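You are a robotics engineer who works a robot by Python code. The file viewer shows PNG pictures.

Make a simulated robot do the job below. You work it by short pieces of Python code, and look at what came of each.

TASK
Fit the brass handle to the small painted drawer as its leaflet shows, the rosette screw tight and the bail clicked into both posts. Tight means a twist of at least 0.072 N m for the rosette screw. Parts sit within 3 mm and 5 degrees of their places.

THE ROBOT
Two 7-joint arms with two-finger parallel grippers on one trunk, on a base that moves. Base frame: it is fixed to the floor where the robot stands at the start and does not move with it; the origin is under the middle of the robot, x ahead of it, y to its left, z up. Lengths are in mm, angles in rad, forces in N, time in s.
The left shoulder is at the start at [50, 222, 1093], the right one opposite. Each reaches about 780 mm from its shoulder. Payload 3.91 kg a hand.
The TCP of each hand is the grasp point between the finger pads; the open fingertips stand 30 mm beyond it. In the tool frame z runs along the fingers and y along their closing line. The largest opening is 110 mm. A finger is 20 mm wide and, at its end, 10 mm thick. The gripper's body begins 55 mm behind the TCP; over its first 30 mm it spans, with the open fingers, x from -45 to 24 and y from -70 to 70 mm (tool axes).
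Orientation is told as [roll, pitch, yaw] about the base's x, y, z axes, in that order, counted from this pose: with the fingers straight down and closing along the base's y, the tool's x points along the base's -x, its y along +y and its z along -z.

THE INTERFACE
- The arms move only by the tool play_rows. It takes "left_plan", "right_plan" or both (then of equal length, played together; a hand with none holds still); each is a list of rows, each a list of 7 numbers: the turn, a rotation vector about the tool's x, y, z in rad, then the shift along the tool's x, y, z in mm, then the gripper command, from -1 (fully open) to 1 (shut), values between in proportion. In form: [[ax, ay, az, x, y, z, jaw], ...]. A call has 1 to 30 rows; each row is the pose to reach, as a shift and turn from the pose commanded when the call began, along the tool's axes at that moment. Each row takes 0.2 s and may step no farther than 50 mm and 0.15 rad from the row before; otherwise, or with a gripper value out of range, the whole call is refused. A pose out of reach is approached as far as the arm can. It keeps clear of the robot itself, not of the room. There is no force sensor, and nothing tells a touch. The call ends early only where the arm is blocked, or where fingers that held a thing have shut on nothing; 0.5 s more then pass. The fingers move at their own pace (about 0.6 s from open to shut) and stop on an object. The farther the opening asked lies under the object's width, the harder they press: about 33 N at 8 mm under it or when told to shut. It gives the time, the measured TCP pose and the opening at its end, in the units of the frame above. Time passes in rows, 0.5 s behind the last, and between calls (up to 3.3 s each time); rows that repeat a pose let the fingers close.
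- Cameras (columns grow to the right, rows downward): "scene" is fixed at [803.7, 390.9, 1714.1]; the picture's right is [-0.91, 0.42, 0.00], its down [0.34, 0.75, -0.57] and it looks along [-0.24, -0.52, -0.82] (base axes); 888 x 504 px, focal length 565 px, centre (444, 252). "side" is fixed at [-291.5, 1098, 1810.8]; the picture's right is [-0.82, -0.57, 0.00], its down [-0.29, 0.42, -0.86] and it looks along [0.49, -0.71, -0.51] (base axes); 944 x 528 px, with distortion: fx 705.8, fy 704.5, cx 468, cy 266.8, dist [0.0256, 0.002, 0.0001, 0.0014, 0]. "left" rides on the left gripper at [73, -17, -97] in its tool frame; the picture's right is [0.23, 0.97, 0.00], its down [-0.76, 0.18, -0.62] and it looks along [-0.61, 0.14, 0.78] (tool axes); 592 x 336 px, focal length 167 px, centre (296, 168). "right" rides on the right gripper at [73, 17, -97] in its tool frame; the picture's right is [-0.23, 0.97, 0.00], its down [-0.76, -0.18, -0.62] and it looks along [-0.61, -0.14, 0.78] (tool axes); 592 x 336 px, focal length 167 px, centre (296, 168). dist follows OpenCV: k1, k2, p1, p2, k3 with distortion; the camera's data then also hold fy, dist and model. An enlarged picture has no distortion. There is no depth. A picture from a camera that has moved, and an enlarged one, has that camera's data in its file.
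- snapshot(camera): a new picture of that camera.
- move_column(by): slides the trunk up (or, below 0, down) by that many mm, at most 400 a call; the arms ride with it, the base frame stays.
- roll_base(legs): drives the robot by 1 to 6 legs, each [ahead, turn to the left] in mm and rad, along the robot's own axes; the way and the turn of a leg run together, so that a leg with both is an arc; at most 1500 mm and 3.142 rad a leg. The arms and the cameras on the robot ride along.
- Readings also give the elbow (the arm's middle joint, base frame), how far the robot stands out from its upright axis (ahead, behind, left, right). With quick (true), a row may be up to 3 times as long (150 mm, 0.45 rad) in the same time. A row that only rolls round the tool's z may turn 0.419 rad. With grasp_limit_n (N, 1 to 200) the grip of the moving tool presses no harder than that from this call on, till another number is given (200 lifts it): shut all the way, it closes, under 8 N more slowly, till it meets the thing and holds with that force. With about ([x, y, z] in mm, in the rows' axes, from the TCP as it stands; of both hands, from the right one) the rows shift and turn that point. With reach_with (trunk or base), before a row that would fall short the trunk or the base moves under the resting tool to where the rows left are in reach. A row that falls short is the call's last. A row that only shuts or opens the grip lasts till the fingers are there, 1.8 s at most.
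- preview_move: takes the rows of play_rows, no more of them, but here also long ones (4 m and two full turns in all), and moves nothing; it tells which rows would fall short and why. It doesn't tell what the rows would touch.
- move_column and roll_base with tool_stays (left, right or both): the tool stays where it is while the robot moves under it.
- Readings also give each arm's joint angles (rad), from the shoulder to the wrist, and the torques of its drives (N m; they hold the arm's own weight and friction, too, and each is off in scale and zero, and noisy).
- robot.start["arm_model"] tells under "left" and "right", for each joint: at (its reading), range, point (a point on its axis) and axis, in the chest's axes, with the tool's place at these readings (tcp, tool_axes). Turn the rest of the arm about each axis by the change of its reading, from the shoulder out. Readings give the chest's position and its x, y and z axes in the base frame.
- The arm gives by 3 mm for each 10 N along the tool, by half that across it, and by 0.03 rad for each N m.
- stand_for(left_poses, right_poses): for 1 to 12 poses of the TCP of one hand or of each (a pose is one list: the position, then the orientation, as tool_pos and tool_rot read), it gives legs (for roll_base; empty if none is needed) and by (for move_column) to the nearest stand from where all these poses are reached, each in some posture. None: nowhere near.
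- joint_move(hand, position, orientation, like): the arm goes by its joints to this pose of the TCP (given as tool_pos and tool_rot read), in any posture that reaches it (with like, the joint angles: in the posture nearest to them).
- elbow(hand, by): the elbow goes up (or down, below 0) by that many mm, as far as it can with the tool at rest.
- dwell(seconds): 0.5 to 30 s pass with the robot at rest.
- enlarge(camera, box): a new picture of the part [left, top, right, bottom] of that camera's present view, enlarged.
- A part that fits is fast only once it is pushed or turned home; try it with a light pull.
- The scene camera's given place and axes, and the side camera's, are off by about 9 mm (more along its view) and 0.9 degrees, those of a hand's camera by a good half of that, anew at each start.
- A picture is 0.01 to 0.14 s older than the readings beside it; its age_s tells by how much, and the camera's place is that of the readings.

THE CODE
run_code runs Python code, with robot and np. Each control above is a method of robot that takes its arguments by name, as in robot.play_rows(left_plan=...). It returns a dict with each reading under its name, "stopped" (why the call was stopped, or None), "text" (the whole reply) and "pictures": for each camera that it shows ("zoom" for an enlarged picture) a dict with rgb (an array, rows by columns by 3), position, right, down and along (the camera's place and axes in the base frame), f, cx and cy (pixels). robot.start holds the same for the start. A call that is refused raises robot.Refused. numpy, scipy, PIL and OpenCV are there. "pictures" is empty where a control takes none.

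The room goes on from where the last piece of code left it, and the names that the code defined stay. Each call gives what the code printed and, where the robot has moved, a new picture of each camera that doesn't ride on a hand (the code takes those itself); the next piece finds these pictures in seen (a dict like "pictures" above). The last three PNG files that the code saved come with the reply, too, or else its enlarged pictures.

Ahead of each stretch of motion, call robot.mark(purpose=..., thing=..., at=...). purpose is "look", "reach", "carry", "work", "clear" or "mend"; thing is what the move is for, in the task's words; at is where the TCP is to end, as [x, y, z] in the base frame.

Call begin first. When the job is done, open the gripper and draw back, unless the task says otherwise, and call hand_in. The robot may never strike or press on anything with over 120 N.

Request:
begin()

```text
The code runs in /workdir/runs/start0.
time_s: 0.0
left_tool_pos: [390.3, 103.6, 1221.4]
left_tool_rot: [-0.002, 0.0, 0.003]
left_opening: 110.2
left_joint angles: [2.29, 0.417, -1.518, 1.358, 2.19, -2.011, 1.105]
left_joint torques: [11.02, -0.59, 3.99, -2.36, -0.05, 0.01, -0.02]
left_elbow: [259.8, 324.4, 1279.9]
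right_tool_pos: [368.7, -265.1, 1148.9]
right_tool_rot: [-0.001, 0.002, 0.002]
right_opening: 109.9
right_joint angles: [-0.3, 2.363, 0.716, 1.758, -0.78, 1.658, -2.508]
right_joint torques: [6.99, 5.01, 4.04, -3.63, 0.04, 0.01, 0.0]
right_elbow: [129.2, -421.1, 1298.4]
trunk travel left (down, up): [-335.0, 147.0]
robot x, y, heading: [-3.5, 3.5, 0.0]
stands out: [436.0, 293.0, 388.0, 497.0]
chest position: [0.8, 0.1, 1092.8]
chest axes: [[1.0, 0.0, 0.0], [0.0, 1.0, 0.0], [0.0, 0.0, 1.0]]
at 0 s; pictures: scene, side
```

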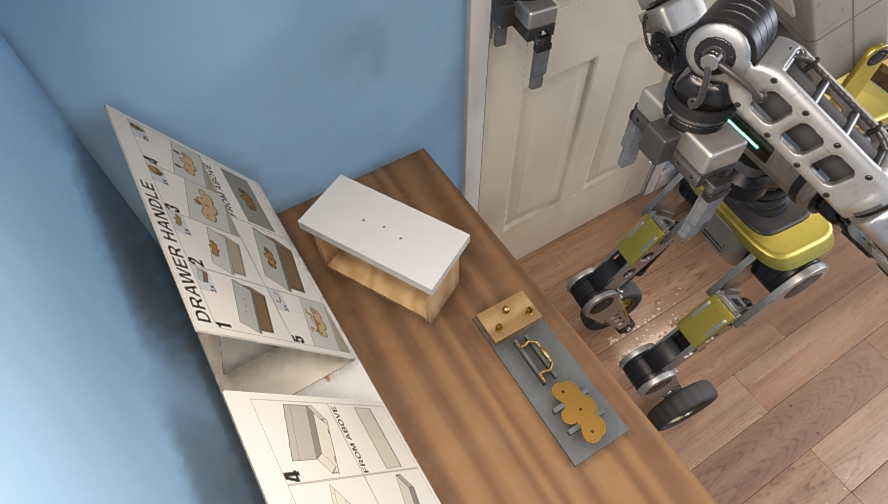

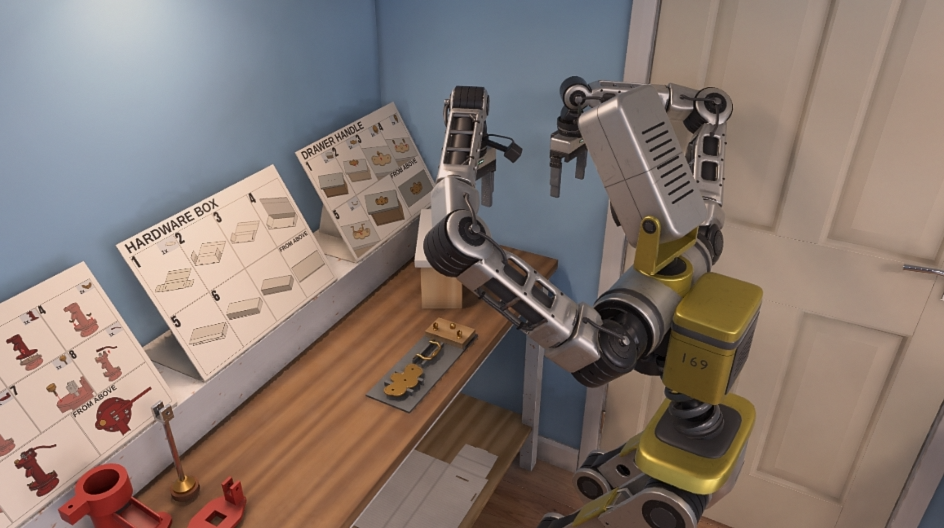

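```python
from PIL import Image
import cv2
print(robot.start.keys())
def save(p,name):
    Image.fromarray(np.asarray(p['rgb']).astype(np.uint8)).save(name)
def zoom(cam,box,name=None):
    r=robot.enlarge(camera=cam,box=box); p=r['pictures']['zoom']
    if name: save(p,name)
    return p
z1=zoom('side',[285,95,445,265],'a.png'); print(z1['rgb'].shape,{k:v for k,v in z1.items() if k!='rgb'})
z2=zoom('scene',[100,95,360,365],'b.png')
z3=zoom('scene',[455,280,645,470],'c.png')
```

```text
dict_keys(['stopped', 'text', 'time_s', 'left_tool_pos', 'left_tool_rot', 'left_opening', 'left_joint angles', 'left_joint torques', 'left_elbow', 'right_tool_pos', 'right_tool_rot', 'right_opening', 'right_joint angles', 'right_joint torques', 'right_elbow', 'trunk travel left (down, up)', 'robot x, y, heading', 'stands out', 'chest position', 'chest axes', 'pictures', 'arm_model'])
(523, 944, 3) {'position': array([-291.5, 1098. , 1810.8]), 'right': array([-0.8231, -0.568 ,  0.    ]), 'down': array([-0.287 ,  0.4159, -0.8629]), 'along': array([ 0.4901, -0.7102, -0.5054]), 'f': 2170.6, 'cx': 788.4, 'cy': 528.4, 'age_s': 0.034}
at 0 s; pictures: a.png, b.png, c.png
```

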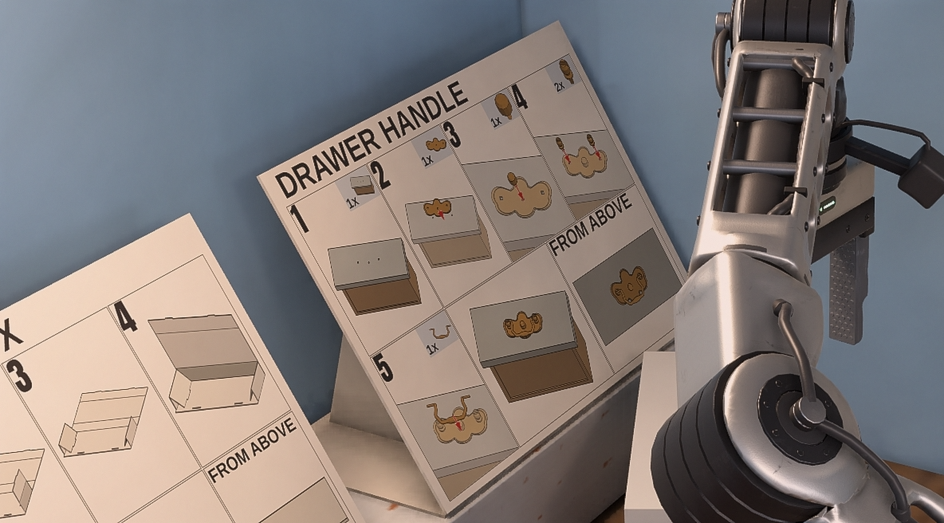

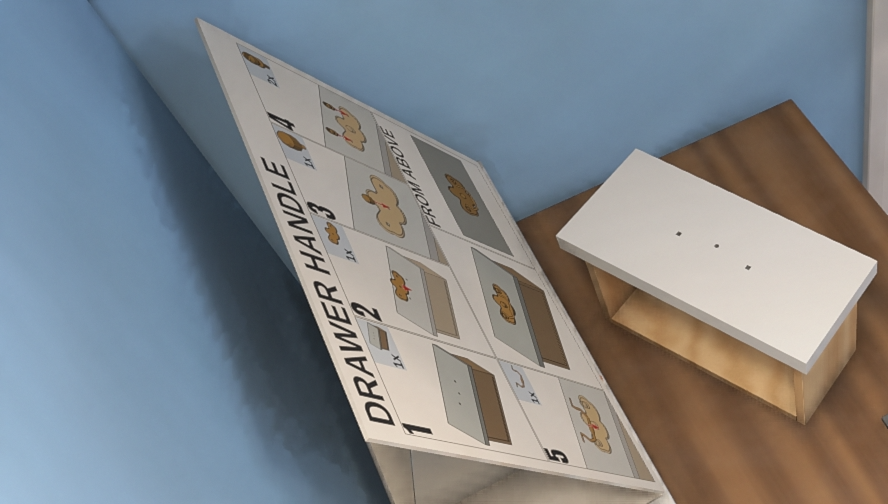

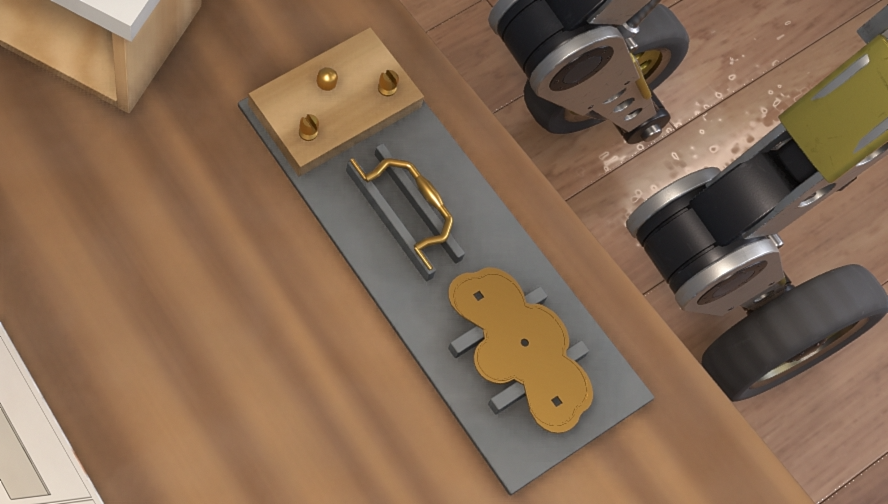

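```python
z1=zoom('side',[350,110,420,180],'a.png')
z2=zoom('side',[325,190,385,255],'b.png')
z3=zoom('side',[360,160,440,230],'c.png')
print(z1['f'],z2['f'],z3['f'])
```

```text
5276.0 5672.2 5269.9
at 0 s; pictures: a.png, b.png, c.png
```

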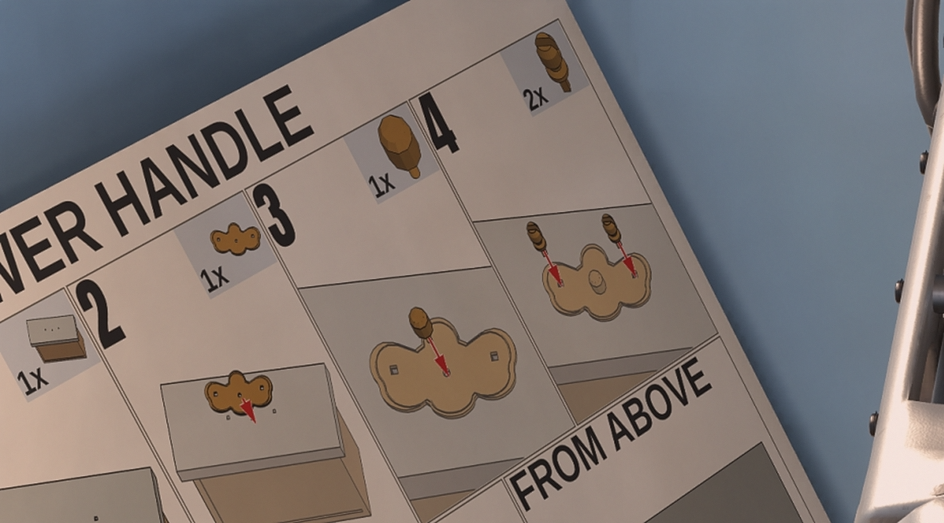

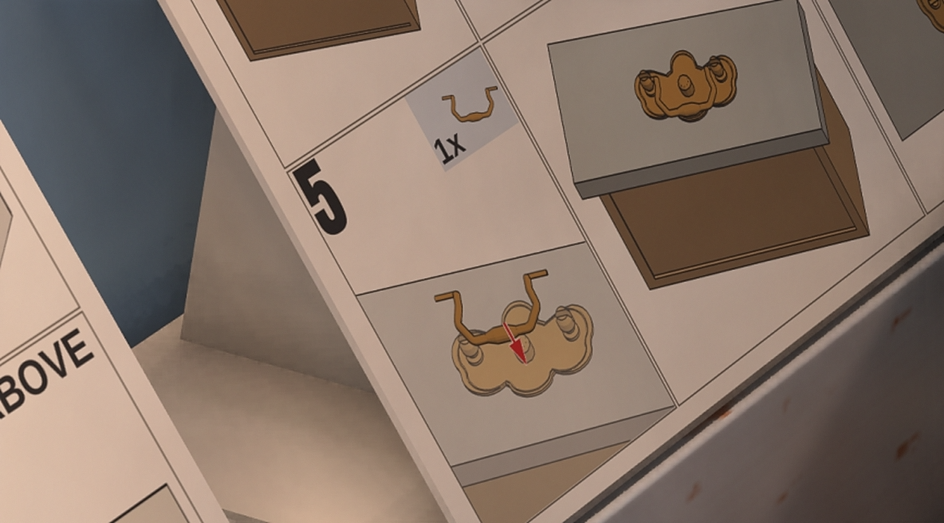

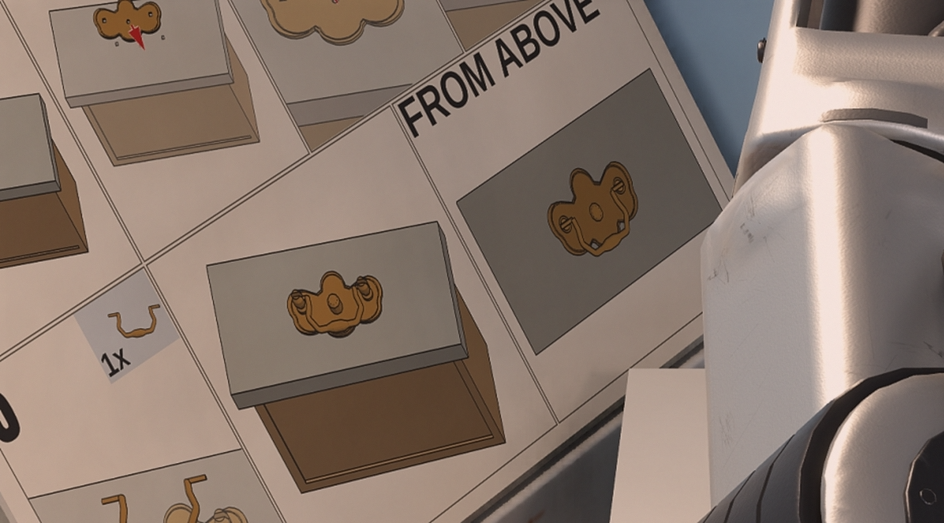

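```python
def snap(cam,name=None):
    r=robot.snapshot(camera=cam); p=r['pictures'][cam]
    if name: save(p,name)
    return p
L0=snap('left','a.png'); R0=snap('right','b.png')
z3=zoom('scene',[290,165,480,330],'c.png')
for p in (L0,R0): print({k:v for k,v in p.items() if k!='rgb'})
print(robot.start['arm_model'])
```

```text
{'position': array([ 316.7,   86.2, 1320.4]), 'right': array([-0.2299,  0.9732, -0.0022]), 'down': array([0.7619, 0.1814, 0.6218]), 'along': array([ 0.6054,  0.1413, -0.7833]), 'f': 166.7, 'cx': 296.0, 'cy': 168.0, 'age_s': 0.049}
{'position': array([ 295.1, -244.8, 1247.5]), 'right': array([0.2277, 0.9737, 0.001 ]), 'down': array([ 0.7608, -0.1785,  0.6239]), 'along': array([ 0.6077, -0.1413, -0.7815]), 'f': 166.7, 'cx': 296.0, 'cy': 168.0, 'age_s': 0.034}
{'left': {'at': [2.28987, 0.41713, -1.51844, 1.35787, 2.18969, -2.0101, 1.1041], 'range': [[-1.15192, 2.96706], [-0.40143, 2.56563], [-2.56563, 2.56563], [0.03491, 2.51327], [-2.86234, 2.86234], [-2.00713, 2.00713], [-3.00197, 3.00197]], 'point': [[50.0, 157.8, 0.0], [50.0, 222.2, 0.0], [111.4, 258.4, 53.8], [260.1, 324.5, 185.3], [310.1, 262.0, 235.1], [390.3, 104.0, 318.6], [390.3, 103.9, 263.6]], 'axis': [[0.0, -1.0, 0.0], [-0.6587, 0.0, 0.7524], [-0.6879, -0.4051, -0.6022], [0.6738, -0.0479, -0.7374], [-0.4092, 0.8067, -0.4263], [-0.8921, -0.4519, 0.0011], [0.0005, 0.0015, 1.0]], 'slides': [False, False, False, False, False, False, False], 'tcp': [390.2, 103.7, 128.6], 'tool_axes': [[-1.0, -0.0021, 0.0005], [-0.0021, 1.0, -0.0015], [-0.0005, -0.0015, -1.0]]}, 'right': {'at': [-0.30072, 2.36248, 0.71593, 1.75685, -0.78051, 1.65824, -2.50839], 'range': [[-1.15192, 2.96706], [-0.40143, 2.56563], [-2.56563, 2.56563], [0.03491, 2.51327], [-2.86234, 2.86234], [-2.00713, 2.00713], [-3.00197, 3.00197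]], 'point': [[50.0, -157.8, 0.0], [50.0, -222.2, 0.0], [68.8, -285.0, 60.7], [129.9, -422.0, 206.6], [211.2, -379.8, 228.8], [368.5, -264.5, 246.0], [368.6, -264.5, 191.0]], 'axis': [[0.0, -1.0, 0.0], [-0.9551, 0.0, 0.2962], [0.2107, -0.7027, 0.6796], [-0.4699, 0.5368, 0.7007], [0.8034, 0.5889, 0.0876], [-0.5912, 0.8065, -0.0003], [0.0004, -0.0001, -1.0]], 'slides': [False, False, False, False, False, False, False], 'tcp': [368.6, -264.5, 56.0], 'tool_axes': [[-1.0, 0.0007, -0.0004], [0.0007, 1.0, -0.0001], [0.0004, -0.0001, -1.0]]}}
at 0 s; pictures: a.png, b.png, c.png
```

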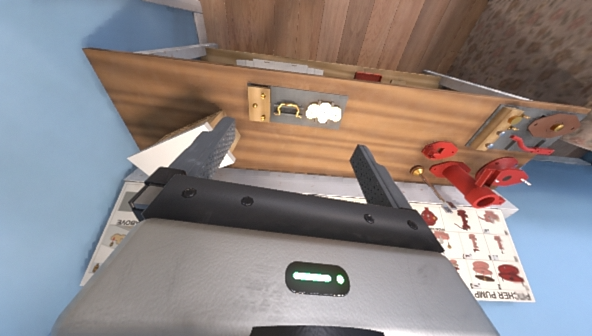

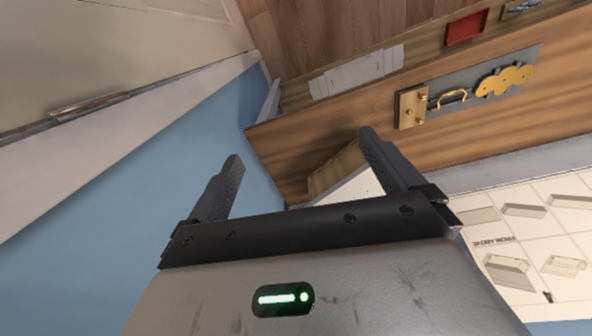

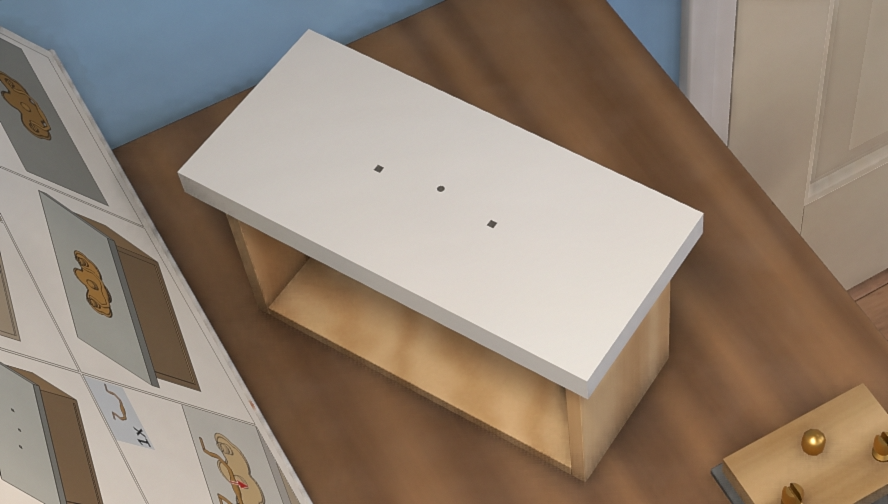

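```python
S_blk=zoom('scene',[470,285,560,345],'a.png')
S_bail=zoom('scene',[495,325,585,392],'b.png')
S_plate=zoom('scene',[535,372,625,452],'c.png')
S_dr=z3
print(S_blk['f'],S_bail['f'],S_plate['f'])
```

```text
4746.5 4250.6 3559.8
at 0 s; pictures: a.png, b.png, c.png
```

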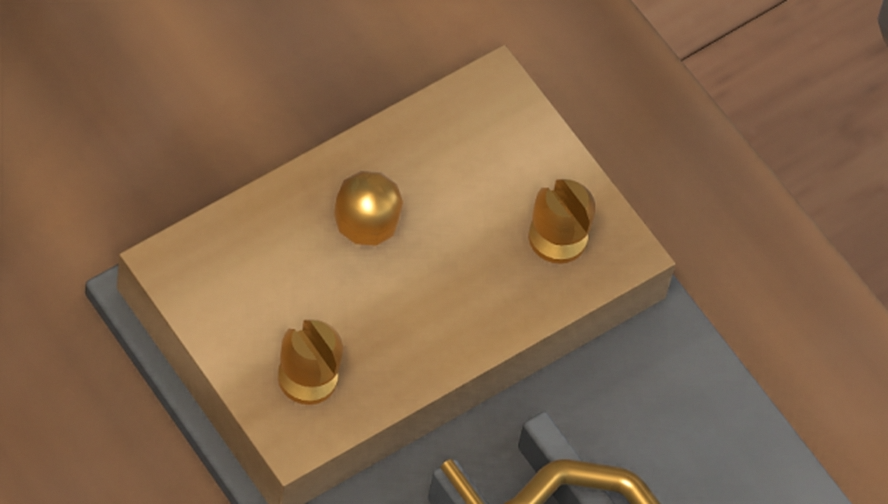

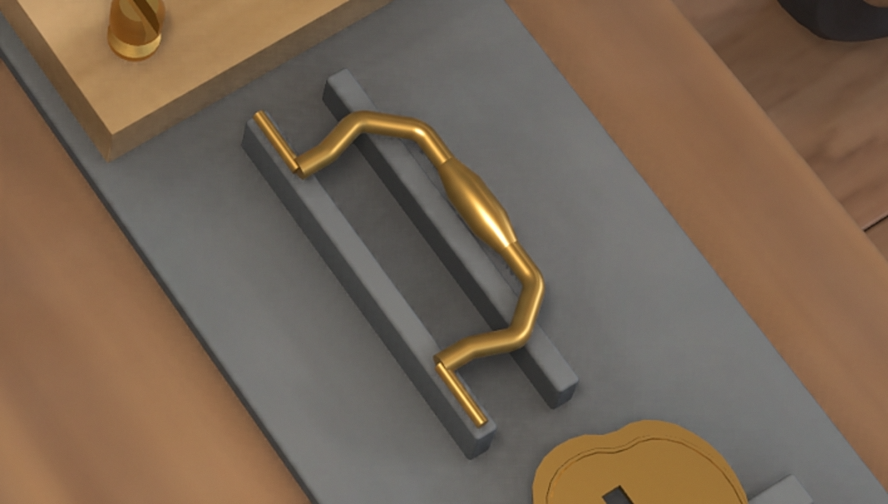

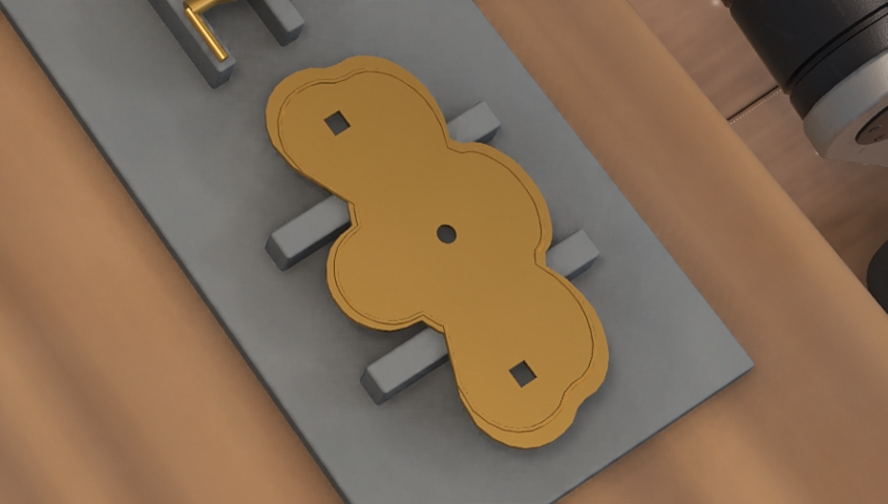

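```python
D_blk=zoom('side',[415,305,485,355],'a.png')
D_bail=zoom('side',[360,325,480,415],'b.png')
D_dr=zoom('side',[400,195,500,320],'c.png')
print(D_blk['f'],D_bail['f'],D_dr['f'])
```

```text
7381.2 4101.5 2948.6
at 0 s; pictures: a.png, b.png, c.png
```

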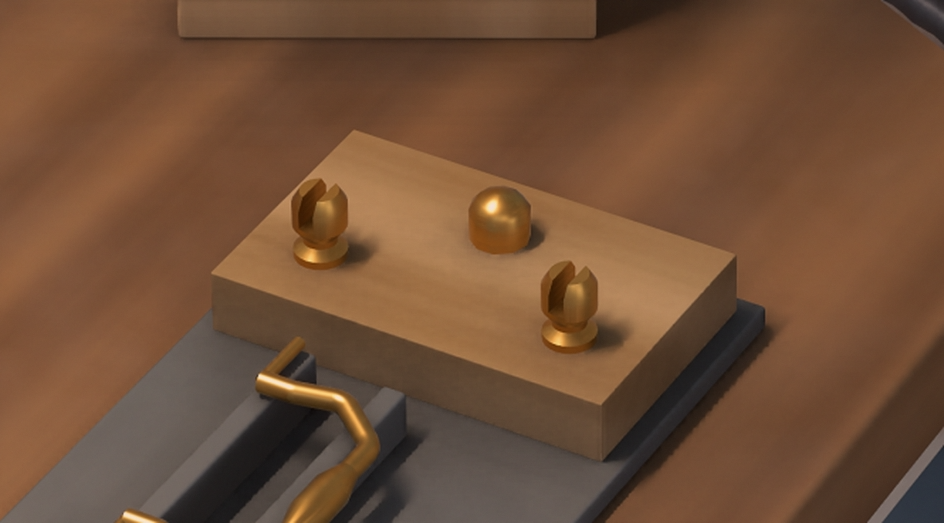

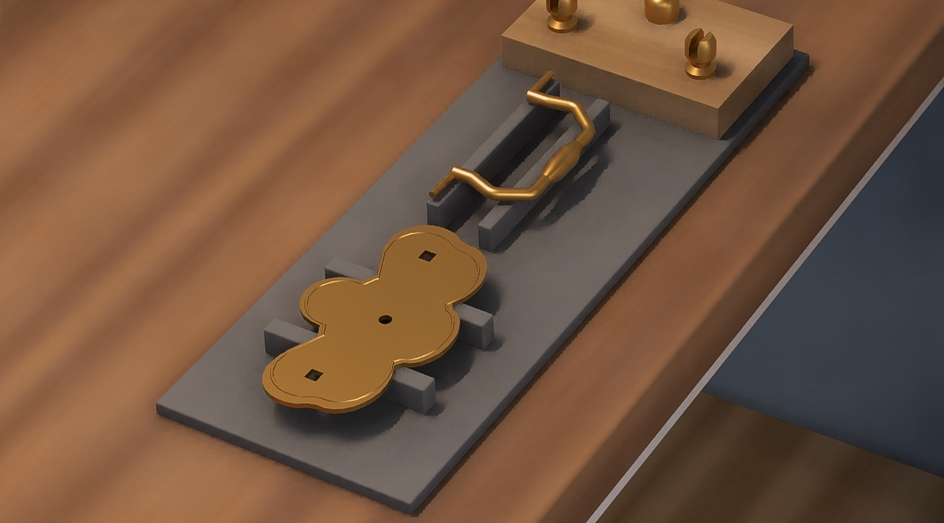

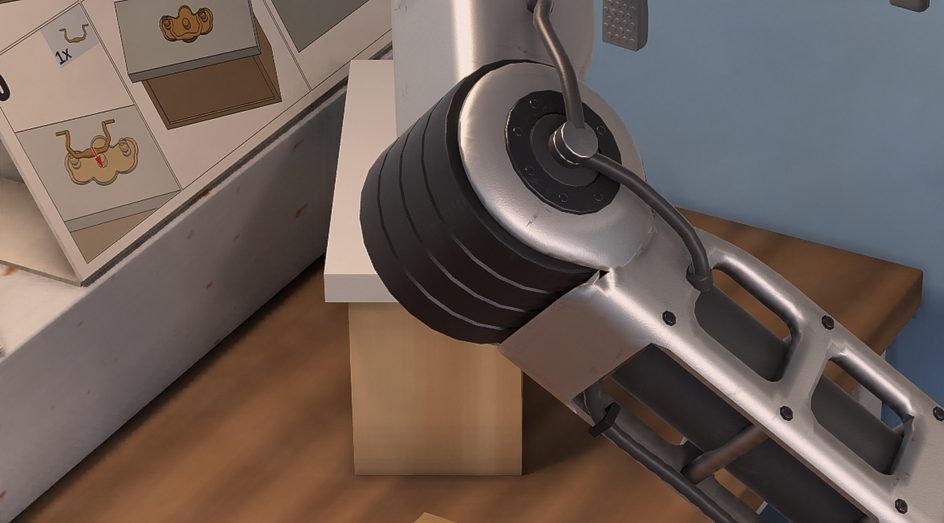

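```python
L_mat=zoom('left',[240,75,355,135],'a.png')
R_blk=zoom('right',[388,75,478,135],'b.png')
R_pl=zoom('right',[450,40,550,110],'c.png')
print(L_mat['f'],R_blk['f'],R_pl['f'],L_mat['rgb'].shape)
```

```text
858.0 933.3 800.0 (336, 592, 3)
at 0 s; pictures: a.png, b.png, c.png
```

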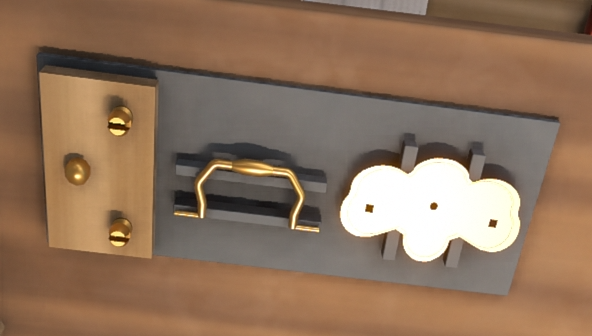

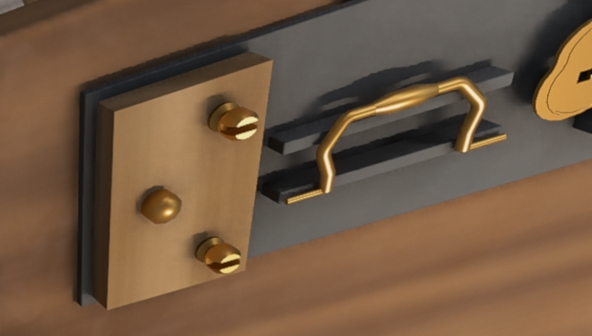

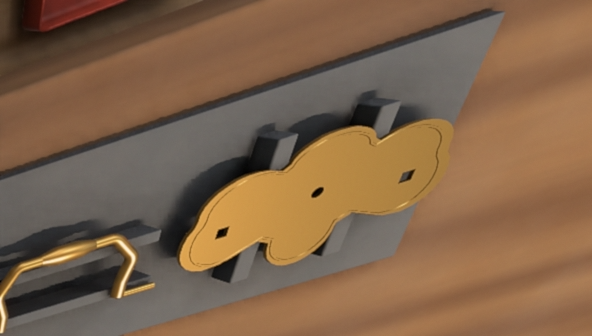

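```python
from scipy.spatial.transform import Rotation as Rot
from scipy.optimize import least_squares
np.set_printoptions(precision=2,suppress=True,linewidth=150)
R0M=np.diag([-1.,1.,-1.])
def rpy2R(rpy): return Rot.from_euler('xyz',rpy).as_matrix()@R0M
def R2rpy(R): return Rot.from_matrix(R@R0M.T).as_euler('xyz')
r=robot.snapshot(camera='left'); print(r.keys()); print(r['text'])
p=r['pictures']['left']; print(repr(p['position']),[float(x) for x in p['right']],[float(x) for x in p['position']])
print(robot.start['left_tool_pos'],robot.start['left_tool_rot'])
a=zoom('left',[150,90,290,190],'a.png'); b=zoom('left',[320,120,440,220],'b.png'); c=zoom('scene',[600,100,750,250],'c.png')
LF1,LF2,S_lf=a,b,c
```

```text
dict_keys(['stopped', 'text', 'taken', 'pictures'])
taken
array([ 316.7,   86.2, 1320.4]) [-0.2299, 0.9732, -0.0022] [316.7, 86.2, 1320.4]
[390.3, 103.6, 1221.4] [-0.002, 0.0, 0.003]
at 0 s; pictures: a.png, b.png, c.png
```

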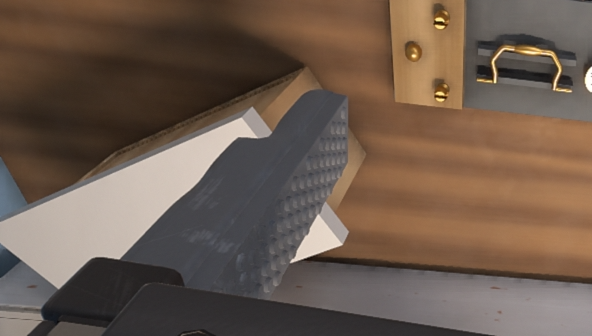

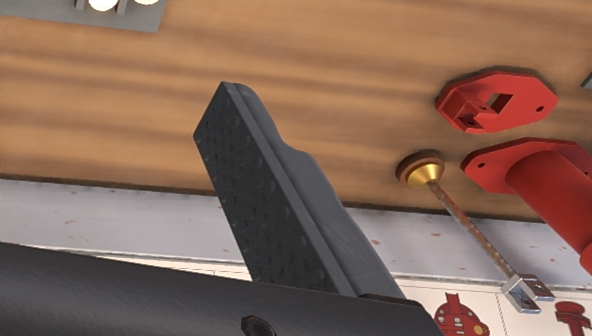

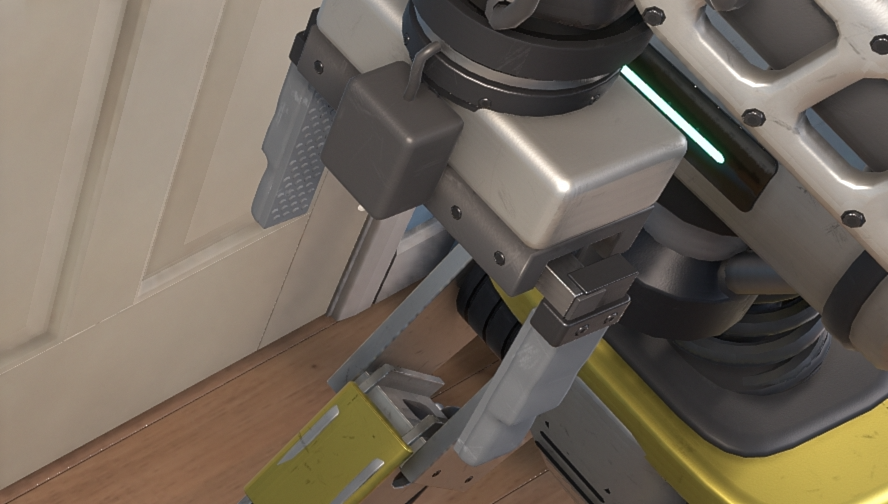

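```python
def camR(p): 
    M=np.stack([p['right'],p['down'],p['along']],1).astype(float); U,_,Vt=np.linalg.svd(M); return U@Vt
def proj0(p,X):
    c=(np.atleast_2d(X)-p['position'])@camR(p); return np.stack([p['cx']+p['f']*c[:,0]/c[:,2],p['cy']+p['f']*c[:,1]/c[:,2]],1)
st=robot.start
def pose(s,h): return np.array(s[h+'_tool_pos'],float),rpy2R(s[h+'_tool_rot'])
tips=np.array([[10,-55,30],[-10,-55,30],[10,55,30],[-10,55,30]],float)
P,R=pose(st,'left'); W=P+tips@R.T
print(proj0(LF1,W),proj0(LF2,W),proj0(S_lf,W))
RF1=zoom('right',[190,135,290,205],'a.png'); RF2=zoom('right',[330,110,430,180],'b.png'); D_f=zoom('side',[470,140,600,215],'c.png')
print('left in side',proj0(D_f,W))
P,R=pose(st,'right'); W=P+tips@R.T
print(proj0(RF1,W),proj0(RF2,W),proj0(D_f,W))
```

```text
[[338.39 101.96]
 [338.65 173.57]
 [761.08 191.72]
 [729.67 249.75]] [[-199.21    1.16]
 [-198.95   72.77]
 [ 223.48   90.92]
 [ 192.07  148.95]] [[315.47 233.69]
 [270.87 250.48]
 [506.89 449.16]
 [459.8  469.03]]
left in side [[ 158.58  547.15]
 [  99.5   529.4 ]
 [ -65.82  699.87]
 [-126.75  679.94]]
[[249.62  60.6 ]
 [296.01 142.96]
 [851.31 -69.26]
 [852.57  32.68]] [[-422.38  180.6 ]
 [-375.99  262.96]
 [ 179.31   50.74]
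 [ 180.57  152.68]] [[799.13 357.02]
 [746.44 343.48]
 [646.23 472.52]
 [591.92 457.63]]
at 0 s; pictures: a.png, b.png, c.png
```

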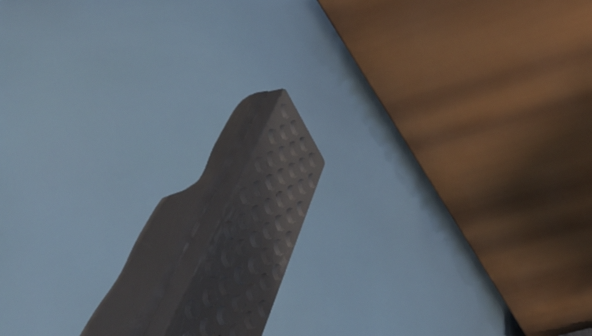

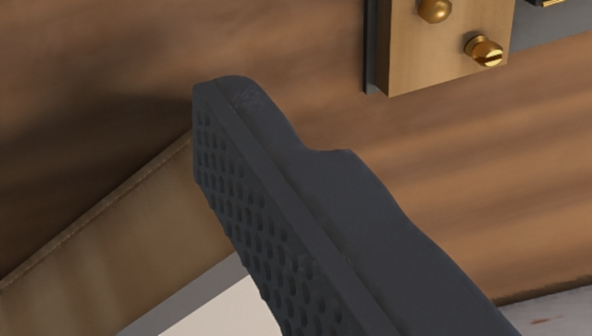

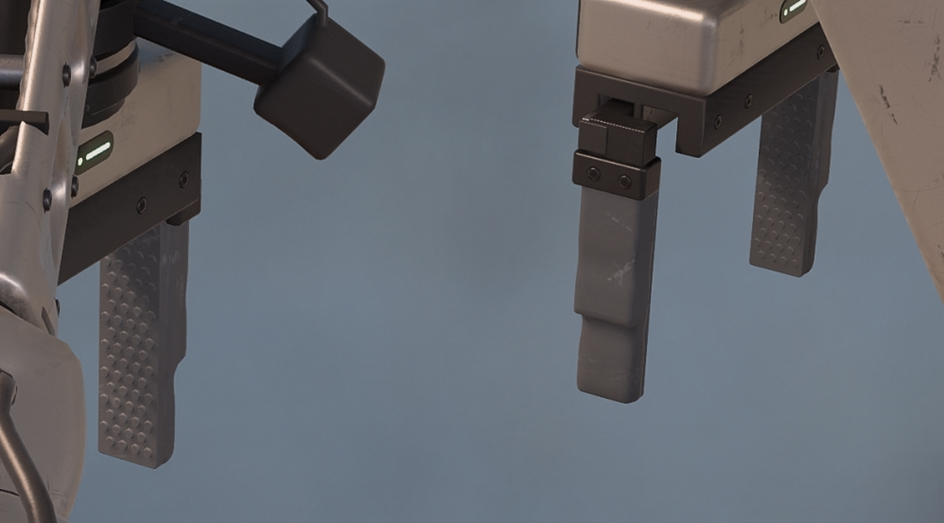

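```python
OBS=[]  # (cam, pic, pixel, name, sigma_px, state)
def meta(p): return {k:(np.array(v,float) if k in('position','right','down','along') else v) for k,v in p.items() if k!='rgb'}
def add(cam,p,d,s=1.5,state=None):
    m=meta(p)
    for n,uv in d.items(): OBS.append(dict(cam=cam,p=m,uv=np.array(uv,float),n=n,s=s,st=state))
add('scene',S_blk,dict(bA=(504,45),bB=(675,263),bC=(284,486),bD=(121,256)),2)
add('side',D_blk,dict(bD=(354,129),bA=(735,254),bB=(603,404),bC=(212,272)),2)
add('left',L_mat,dict(bA=(41,71),bB=(157,84),bC=(152,258),bD=(49,247)),1)
add('right',R_blk,dict(bA=(114,110),bB=(273,59),bC=(245,270),bD=(107,309)),1)
add('scene',S_plate,dict(H1=(337,122),H0=(446.5,233.5),H2=(523,373.5)),1)
add('side',D_bail,dict(H1=(427,256),H0=(385,319.5),H2=(314,375)),1)
add('left',L_mat,dict(H1=(369.5,208.5),H0=(434,206),H2=(493,223)),.7)
add('right',R_pl,dict(H1=(222,233),H0=(317.5,192),H2=(407,176)),.7)
add('scene',S_plate,dict(m1=(752,364)),2); add('scene',S_blk,dict(m4=(86,284)),3)
add('side',D_bail,dict(m1=(414,503),m2=(157,403),m3=(808,54)),2)
add('left',L_mat,dict(m1=(559,121),m2=(507,295),m3=(37,52)),1.5)
add('right',R_pl,dict(m1=(505,12),m2=(394,256)),1.5); add('right',R_blk,dict(m3=(84,93),m4=(80,305)),1.5)
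add('scene',S_bail,dict(pin1=(259,114),pin2=(483,423)),3)
add('side',D_bail,dict(pin1=(551,73),pin2=(433,194)),3)
add('left',L_mat,dict(pin1=(174.5,214),pin2=(319,229.5)),1)
add('right',R_blk,dict(pin1=(287,201.5),pin2=(507,137)),1)
# drawer: top corners dA(far,+y) dB(near,+y) dC(near,-y) dD(far,-y); feet fA, fB
add('scene',S_dr,dict(dA=(587,384),dB=(703,213),dC=(308.5,29.5),dD=(178,172),fA=(584.5,483),fB=(669,354),uA=(587.5,399.5),uB=(702.5,231)),1.5)
add('side',D_dr,dict(dA=(324,274.5),dD=(351,60),fA=(355,475),fB=(522,475),uA=(325.5,302)),1.5)
add('left',LF1,dict(dB=(243,117),dA=(342,246),uB=(255,108),uA=(349,233),fB=(306,66),fA=(366,153)),1.5)
# fingertips
add('left',LF1,{'T:left:1,-1':(346,96),'T:left:-1,-1':(347,165)},2,st); add('left',LF2,{'T:left:1,1':(222,82),'T:left:-1,1':(192,135)},2,st)
add('right',RF1,{'T:right:1,-1':(285,89),'T:right:-1,-1':(325,163)},2,st); add('right',RF2,{'T:right:1,1':(193,85),'T:right:-1,1':(193,178)},2,st)
add('side',D_f,{'T:left:1,-1':(155,468),'T:left:-1,-1':(98,452),'T:right:1,-1':(800,277),'T:right:-1,-1':(750,264)},3,st)
add('scene',S_lf,{'T:left:1,-1':(306,212),'T:left:-1,-1':(264,228)},3,st)
CAMS=['scene','side','left','right']
COR={c:np.zeros(6) for c in CAMS}; TIP=np.array([9.5,30.,0.]); PTS={}
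def cpose(cam,p,cor=None):
    cor=COR[cam] if cor is None else cor
    R=camR(p); return p['position']+R@cor[3:], R@Rot.from_rotvec(cor[:3]).as_matrix()
def proj(cam,p,X,cor=None):
    C,R=cpose(cam,p,cor); c=(np.atleast_2d(X)-C)@R
    return np.stack([p['cx']+p['f']*c[:,0]/c[:,2],p['cy']+p['f']*c[:,1]/c[:,2]],1)
def ray(cam,p,uv):
    C,R=cpose(cam,p); d=R@np.array([(uv[0]-p['cx'])/p['f'],(uv[1]-p['cy'])/p['f'],1]); return C,d/np.linalg.norm(d)
def tri(rs):
    A=np.zeros((3,3));b=np.zeros(3)
    for C,d in rs: M=np.eye(3)-np.outer(d,d);A+=M;b+=M@C
    X=np.linalg.solve(A,b); return X
def onz(cam,p,uv,z):
    C,d=ray(cam,p,uv); return C+d*(z-C[2])/d[2]
def tipX(n,s,T):
    _,h,k=n.split(':'); a,b=map(int,k.split(',')); P,R=pose(s,h)
    return P+R@np.array([a*T[0],b*(s[h+'_opening']/2+T[2]),T[1]])
def bundle(verbose=True):
    global TIP
    names=sorted({o['n'] for o in OBS if not o['n'].startswith('T:')})
    names=[n for n in names if sum(o['n']==n for o in OBS)>=2]
    X0=[tri([ray(o['cam'],o['p'],o['uv']) for o in OBS if o['n']==n]) for n in names]
    ob=[o for o in OBS if o['n'] in names or o['n'].startswith('T:')]
    x0=np.concatenate([np.concatenate([COR[c] for c in CAMS]),TIP,np.ravel(X0)])
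    pri={'scene':[.011]*3+[6,6,10],'side':[.011]*3+[6,6,10],'left':[.007]*3+[3,3,4],'right':[.007]*3+[3,3,4]}
    def f(x):
        res=[]
        for o in ob:
            i=CAMS.index(o['cam'])
            X=tipX(o['n'],o['st'],x[24:27]) if o['n'].startswith('T:') else x[27+3*names.index(o['n']):][:3]
            res.append((proj(o['cam'],o['p'],X,x[6*i:6*i+6])[0]-o['uv'])/o['s'])
        for i,c in enumerate(CAMS): res.append(x[6*i:6*i+6]/pri[c])
        res.append((x[24:27]-[9.7,30,0])/[.5,.5,.3])
        return np.concatenate(res)
    sol=least_squares(f,x0,loss='soft_l1',f_scale=2,x_scale='jac'); x=sol.x
    for i,c in enumerate(CAMS): COR[c]=x[6*i:6*i+6]
    TIP=x[24:27]
    sd=np.sqrt(np.diag(np.linalg.inv(sol.jac.T@sol.jac)))
    for k,n in enumerate(names): PTS[n]=x[27+3*k:30+3*k]
    if verbose:
        for c in CAMS: print(c,np.degrees(COR[c][:3]),COR[c][3:])
        print('tip',TIP)
        for k,n in enumerate(names): print(n,PTS[n],sd[27+3*k:30+3*k])
        r=f(x)
        print('rms',np.sqrt(np.mean(r[:2*len(ob)]**2)))
        for k,o in enumerate(ob):
            if np.abs(r[2*k:2*k+2]).max()>1.8: print('  res',o['cam'],o['n'],r[2*k:2*k+2]*o['s'])
bundle()
```

```text
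scene [-0.62 -0.36  0.28] [ 4.15  0.6  -8.93]
side [-1.13  0.04 -0.39] [ 0.76 -4.73  0.97]
left [-0.27 -0.25  0.08] [-0.21  2.47 -4.52]
right [ 0.08 -0.04  0.08] [-4.26 -4.12 -5.78]
tip [ 9.64 30.13  0.18]
H0 [480.04 211.43 814.8 ] [1.56 1.36 1.62]
H1 [490.15 174.05 815.03] [1.54 1.28 1.59]
H2 [481.92 250.04 814.67] [1.6  1.46 1.65]
bA [457.66 -22.81 817.19] [1.37 0.91 1.53]
bB [450.69  39.53 817.25] [1.4  1.   1.51]
bC [550.54  50.37 817.22] [1.52 1.1  1.6 ]
bD [557.3  -12.07 817.26] [1.51 1.01 1.61]
dA [636.24 -24.04 944.56] [1.48 1.2  1.72]
dB [533.77 -94.91 945.65] [1.3  1.27 2.11]
dD [ 789.78 -246.68  945.25] [1.9  1.98 2.34]
fA [633.37 -43.26 794.69] [1.82 1.48 2.17]
fB [ 550.12 -100.6   796.81] [1.67 1.43 2.15]
m1 [421.49 270.   799.95] [1.67 1.55 1.77]
m2 [530.57 282.21 800.06] [1.8  1.7  1.87]
m3 [453.2  -28.62 800.7 ] [1.49 1.   1.7 ]
m4 [562.39 -16.74 799.76] [1.63 1.12 1.88]
pin1 [518.2   60.48 818.79] [1.5  1.11 1.61]
pin2 [508.69 147.54 819.19] [1.54 1.27 1.64]
uA [636.02 -24.47 926.23] [1.51 1.21 1.76]
uB [533.89 -93.82 929.35] [1.35 1.36 2.23]
rms 0.5036392846143869
at 0 s; pictures: none, as the robot has not moved
```

```python
S0=meta(st['pictures']['scene'])
def blob(p,uv,r,dark=True,frac=.5):
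    g=np.asarray(p['rgb']).astype(float)[...,0]; u,v=int(round(uv[0])),int(round(uv[1]))
    c=g[v-r:v+r+1,u-r:u+r+1]; bg=np.median(np.r_[c[0],c[-1],c[:,0],c[:,-1]]); lo=np.percentile(c,3)
    w=np.clip((bg-c)/(bg-lo),0,1); w=np.clip((w-.25)/.5,0,1)
    yy,xx=np.mgrid[v-r:v+r+1,u-r:u+r+1]; return np.array([(w*xx).sum()/w.sum(),(w*yy).sum()/w.sum()]),w.sum()
S_h=zoom('scene',[350,205,415,250],'a.png')
ZD=945.
for uv in [(378.5,168.5),(440.5,188.5),(492,224)]:
    X=onz('scene',S_dr,uv,ZD); c,a=blob(S_h,proj('scene',S_h,X)[0],30); print(X,c,onz('scene',S_h,c,ZD))
print('dC',onz('scene',S_dr,(308.5,29.5),ZD))
print('table edge',[onz('scene',S0,uv,795) for uv in [(424,149),(724,503),(279,212)]])
print('wheel',onz('scene',S0,(648,418),80),onz('scene',S0,(620,365),300))
def P6(p,yaw): return list(map(float,p))+[0,0,float(np.radians(yaw))]
poses=[P6([480,211,843],-83.8),P6([480,211,900],-83.8),P6([660,-172,972],-55.3),P6([690,-200,1030],-55.3),P6([660,-172,972],40),P6([660,-172,972],-170),P6([505,0,850],0)]
print(robot.stand_for(right_poses=poses))
zoom('side',[400,380,760,528],'b.png')
```

```text
[ 685.97 -201.51  945.  ] [232.7 170.6] [ 685.9  -201.35  945.  ]
[ 659.31 -173.48  945.  ] [459.86 243.96] [ 659.27 -173.33  945.  ]
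[ 642.41 -138.6   945.  ] [647.23 373.55] [ 642.53 -138.64  945.  ]
dC [ 687.83 -317.97  945.  ]
table edge [array([ 469.77, -449.6 ,  795.  ]), array([354.12, 421.98, 795.  ]), array([ 816.03, -412.35,  795.  ])]
wheel [ 54.44 165.66  80.  ] [136.58  48.14 300.  ]
{'stopped': None, 'text': 'legs: [[75.0, 0.0], [0.0, 0.524]]\nby: 0.0', 'legs': [[75.0, 0.0], [0.0, 0.524]], 'by': 0.0, 'pictures': {}}
at 0 s; pictures: scene, side, a.png, b.png
```

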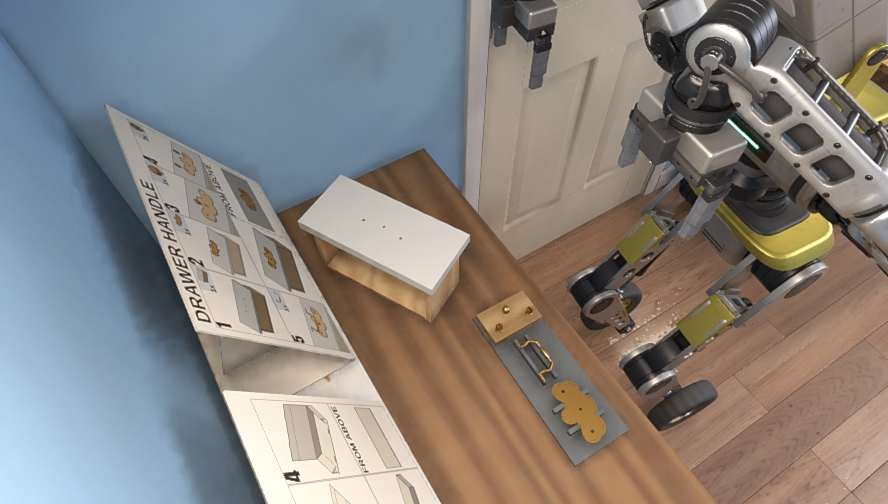

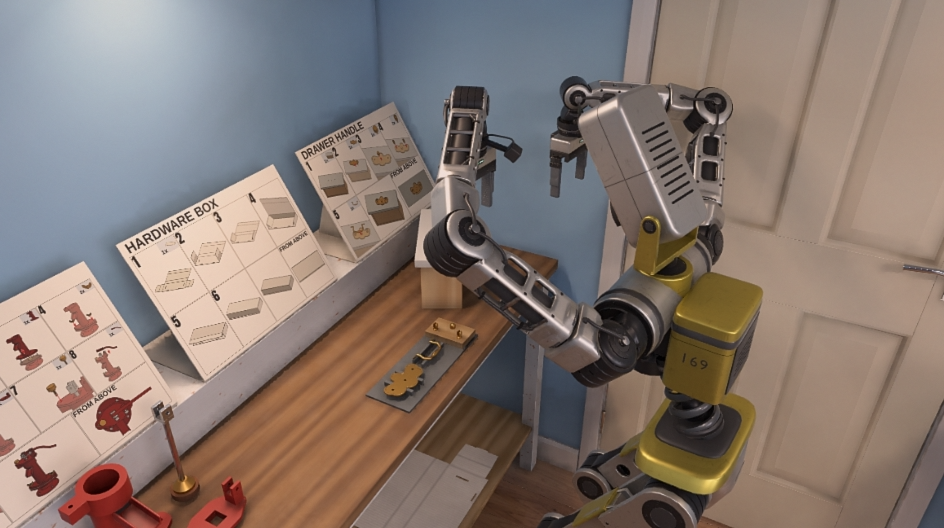

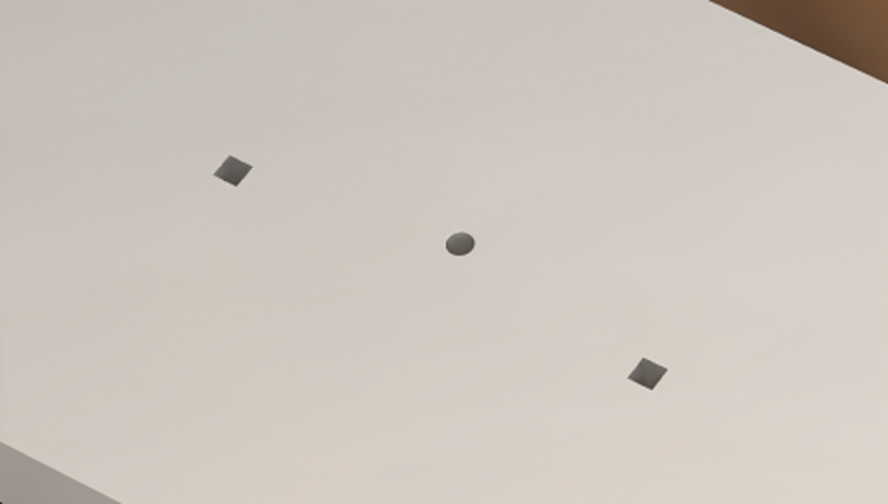

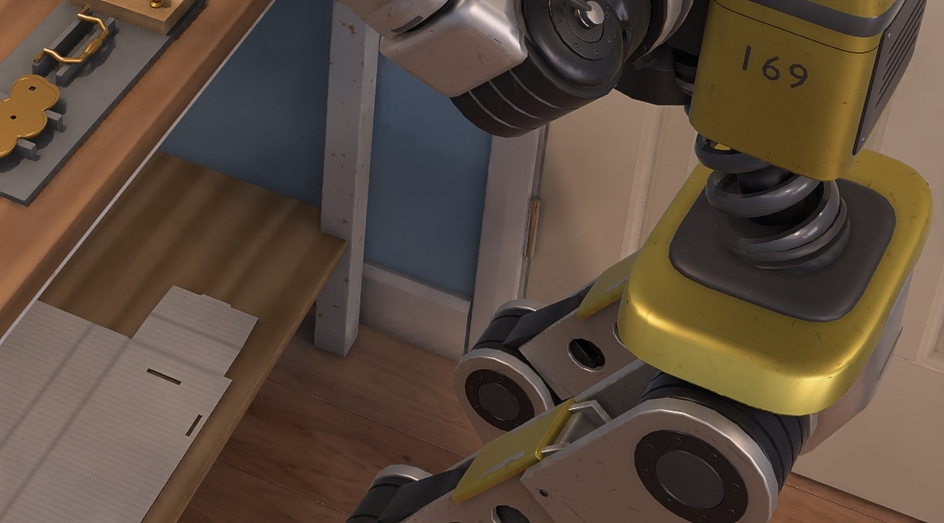

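```python
D0=zoom('side',[0,0,944,528],'a.png'); S_w=zoom('scene',[420,0,888,440],'b.png'); R_w=zoom('right',[0,0,330,190],'c.png')
```

```text
at 0 s; pictures: a.png, b.png, c.png
```

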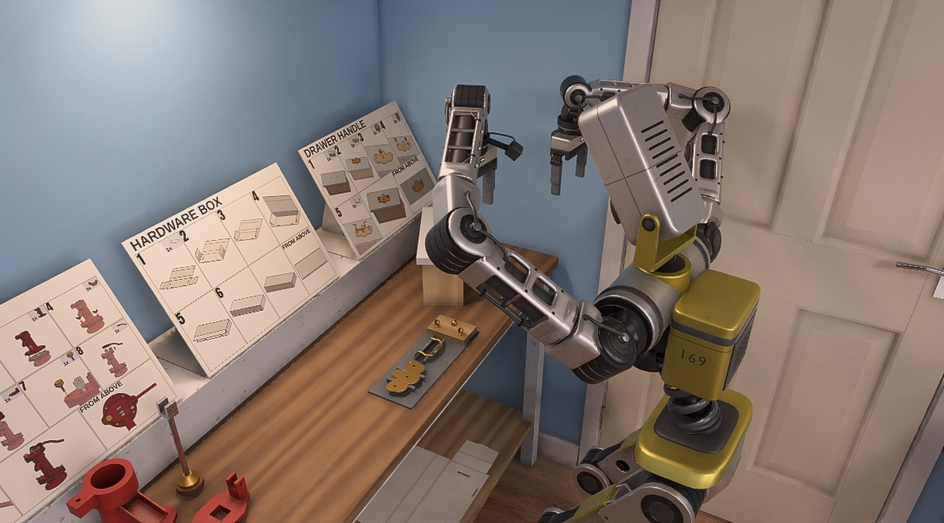

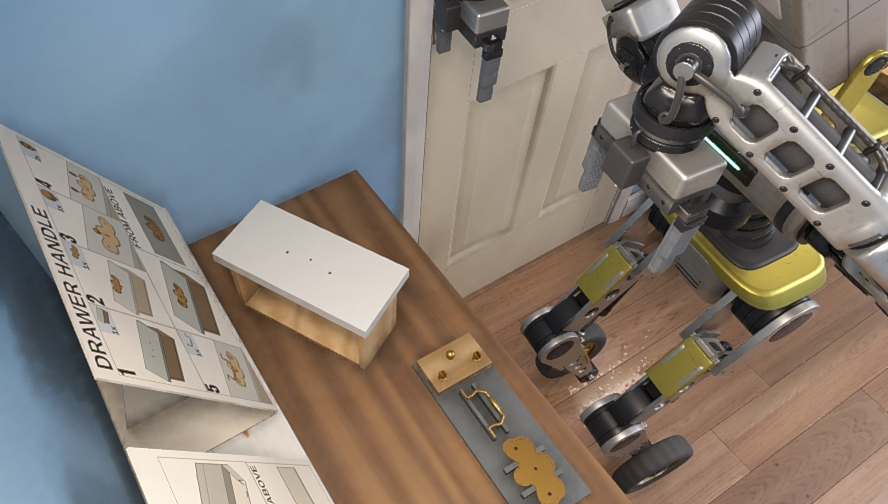

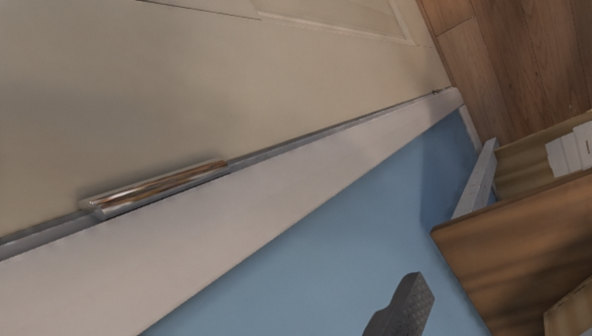

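```python
print('door bottom',onz('scene',S_w,(465,297),0),onz('scene',S_w,(600,226),0),onz('right',R_w,(452,86),0),onz('right',R_w,(416,0),0))
print('door panel corner',tri([ray('scene',S_w,(449,268)),ray('right',R_w,(414,45))]))
print('shelf corner',tri([ray('side',D0,(533,422)),ray('right',R_w,(495,148))]))
print('table corner',tri([ray('side',D0,(559,256)),ray('right',R_w,(430,233)),ray('scene',S_w,(357,170))]))
print('knee R',tri([ray('side',D0,(589,482)),ray('scene',S_w,(556,355))]))
print('leaflet top -y',tri([ray('side',D0,(395,100)),ray('scene',S0,(106,104))]),'top +y',tri([ray('side',D0,(297,149)),ray('scene',S0,(195,331))]),'bottom +y',tri([ray('side',D0,(358,259)),ray('scene',S0,(355,360))]))
AM=st['arm_model']
def fk(h,q,chest=None):
    m=AM[h]; T=np.eye(4); pts=[]
    for i in range(7):
        a=np.array(m['axis'][i]);a=a/np.linalg.norm(a);p=np.array(m['point'][i]); pts.append((T@np.r_[p,1])[:3])
        Ri=Rot.from_rotvec(a*(q[i]-m['at'][i])).as_matrix(); Ti=np.eye(4);Ti[:3,:3]=Ri;Ti[:3,3]=p-Ri@p; T=T@Ti
    return (T@np.r_[m['tcp'],1])[:3],T[:3,:3]@np.array(m['tool_axes']).T,np.array(pts)
for h in('left','right'):
    p=np.array(AM[h]['point']); print(np.linalg.norm(p[3]-p[1]),np.linalg.norm(p[5]-p[3]),fk(h,st[h+'_joint angles'])[0]+st['chest position'])
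for fw,th in [(75,.524),(100,0),(110,.13),(120,0),(110,.25),(120,-.2),(100,.35)]:
    for h,s in(('right',-1),('left',1)):
        c,sn=np.cos(th),np.sin(th); sh=np.array([fw*np.cos(th/2)+50*c-222*s*sn,fw*np.sin(th/2)+50*sn+222*s*c,1093])
        print(fw,th,h,[round(np.linalg.norm(np.array(w)+[0,0,190]-sh)) for w in([480,211,843],[490,104,843],[510,0,850],[660,-173,975],[686,-201,1010])])
```

```text
door bottom [  93.48 -522.79    0.  ] [-466.47 -582.74    0.  ] [ 293.08 -500.45    0.  ] [  70.79 -526.59    0.  ]
door panel corner [ 181.3  -516.48  219.53]
shelf corner [ 476.08 -384.48  209.89]
table corner [ 467.98 -449.64  799.26]
knee R [153.   -78.29 422.63]
leaflet top -y [ 982.41 -376.5  1174.3 ] top +y [ 935.8    40.66 1175.27] bottom +y [786.17  21.24 911.91]
298.23378413586886 288.68872510023664 [ 390.77  103.83 1221.51]
298.30791139358 288.5975918125444 [ 369.13 -264.09 1148.83]
75 0.524 right [443, 369, 324, 440, 474]
75 0.524 left [480, 507, 561, 776, 817]
100 0 right [548, 475, 426, 517, 547]
100 0 left [336, 365, 426, 649, 691]
110 0.13 right [513, 437, 386, 479, 509]
110 0.13 left [355, 387, 449, 672, 713]
120 0 right [536, 461, 410, 498, 527]
120 0 left [316, 346, 410, 633, 676]
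110 0.25 right [485, 408, 356, 454, 486]
110 0.25 left [383, 415, 476, 698, 740]
120 -0.2 right [577, 505, 457, 545, 573]
120 -0.2 left [275, 298, 360, 584, 627]
100 0.35 right [468, 391, 341, 444, 477]
100 0.35 left [416, 447, 506, 726, 767]
at 0 s; pictures: none, as the robot has not moved
```

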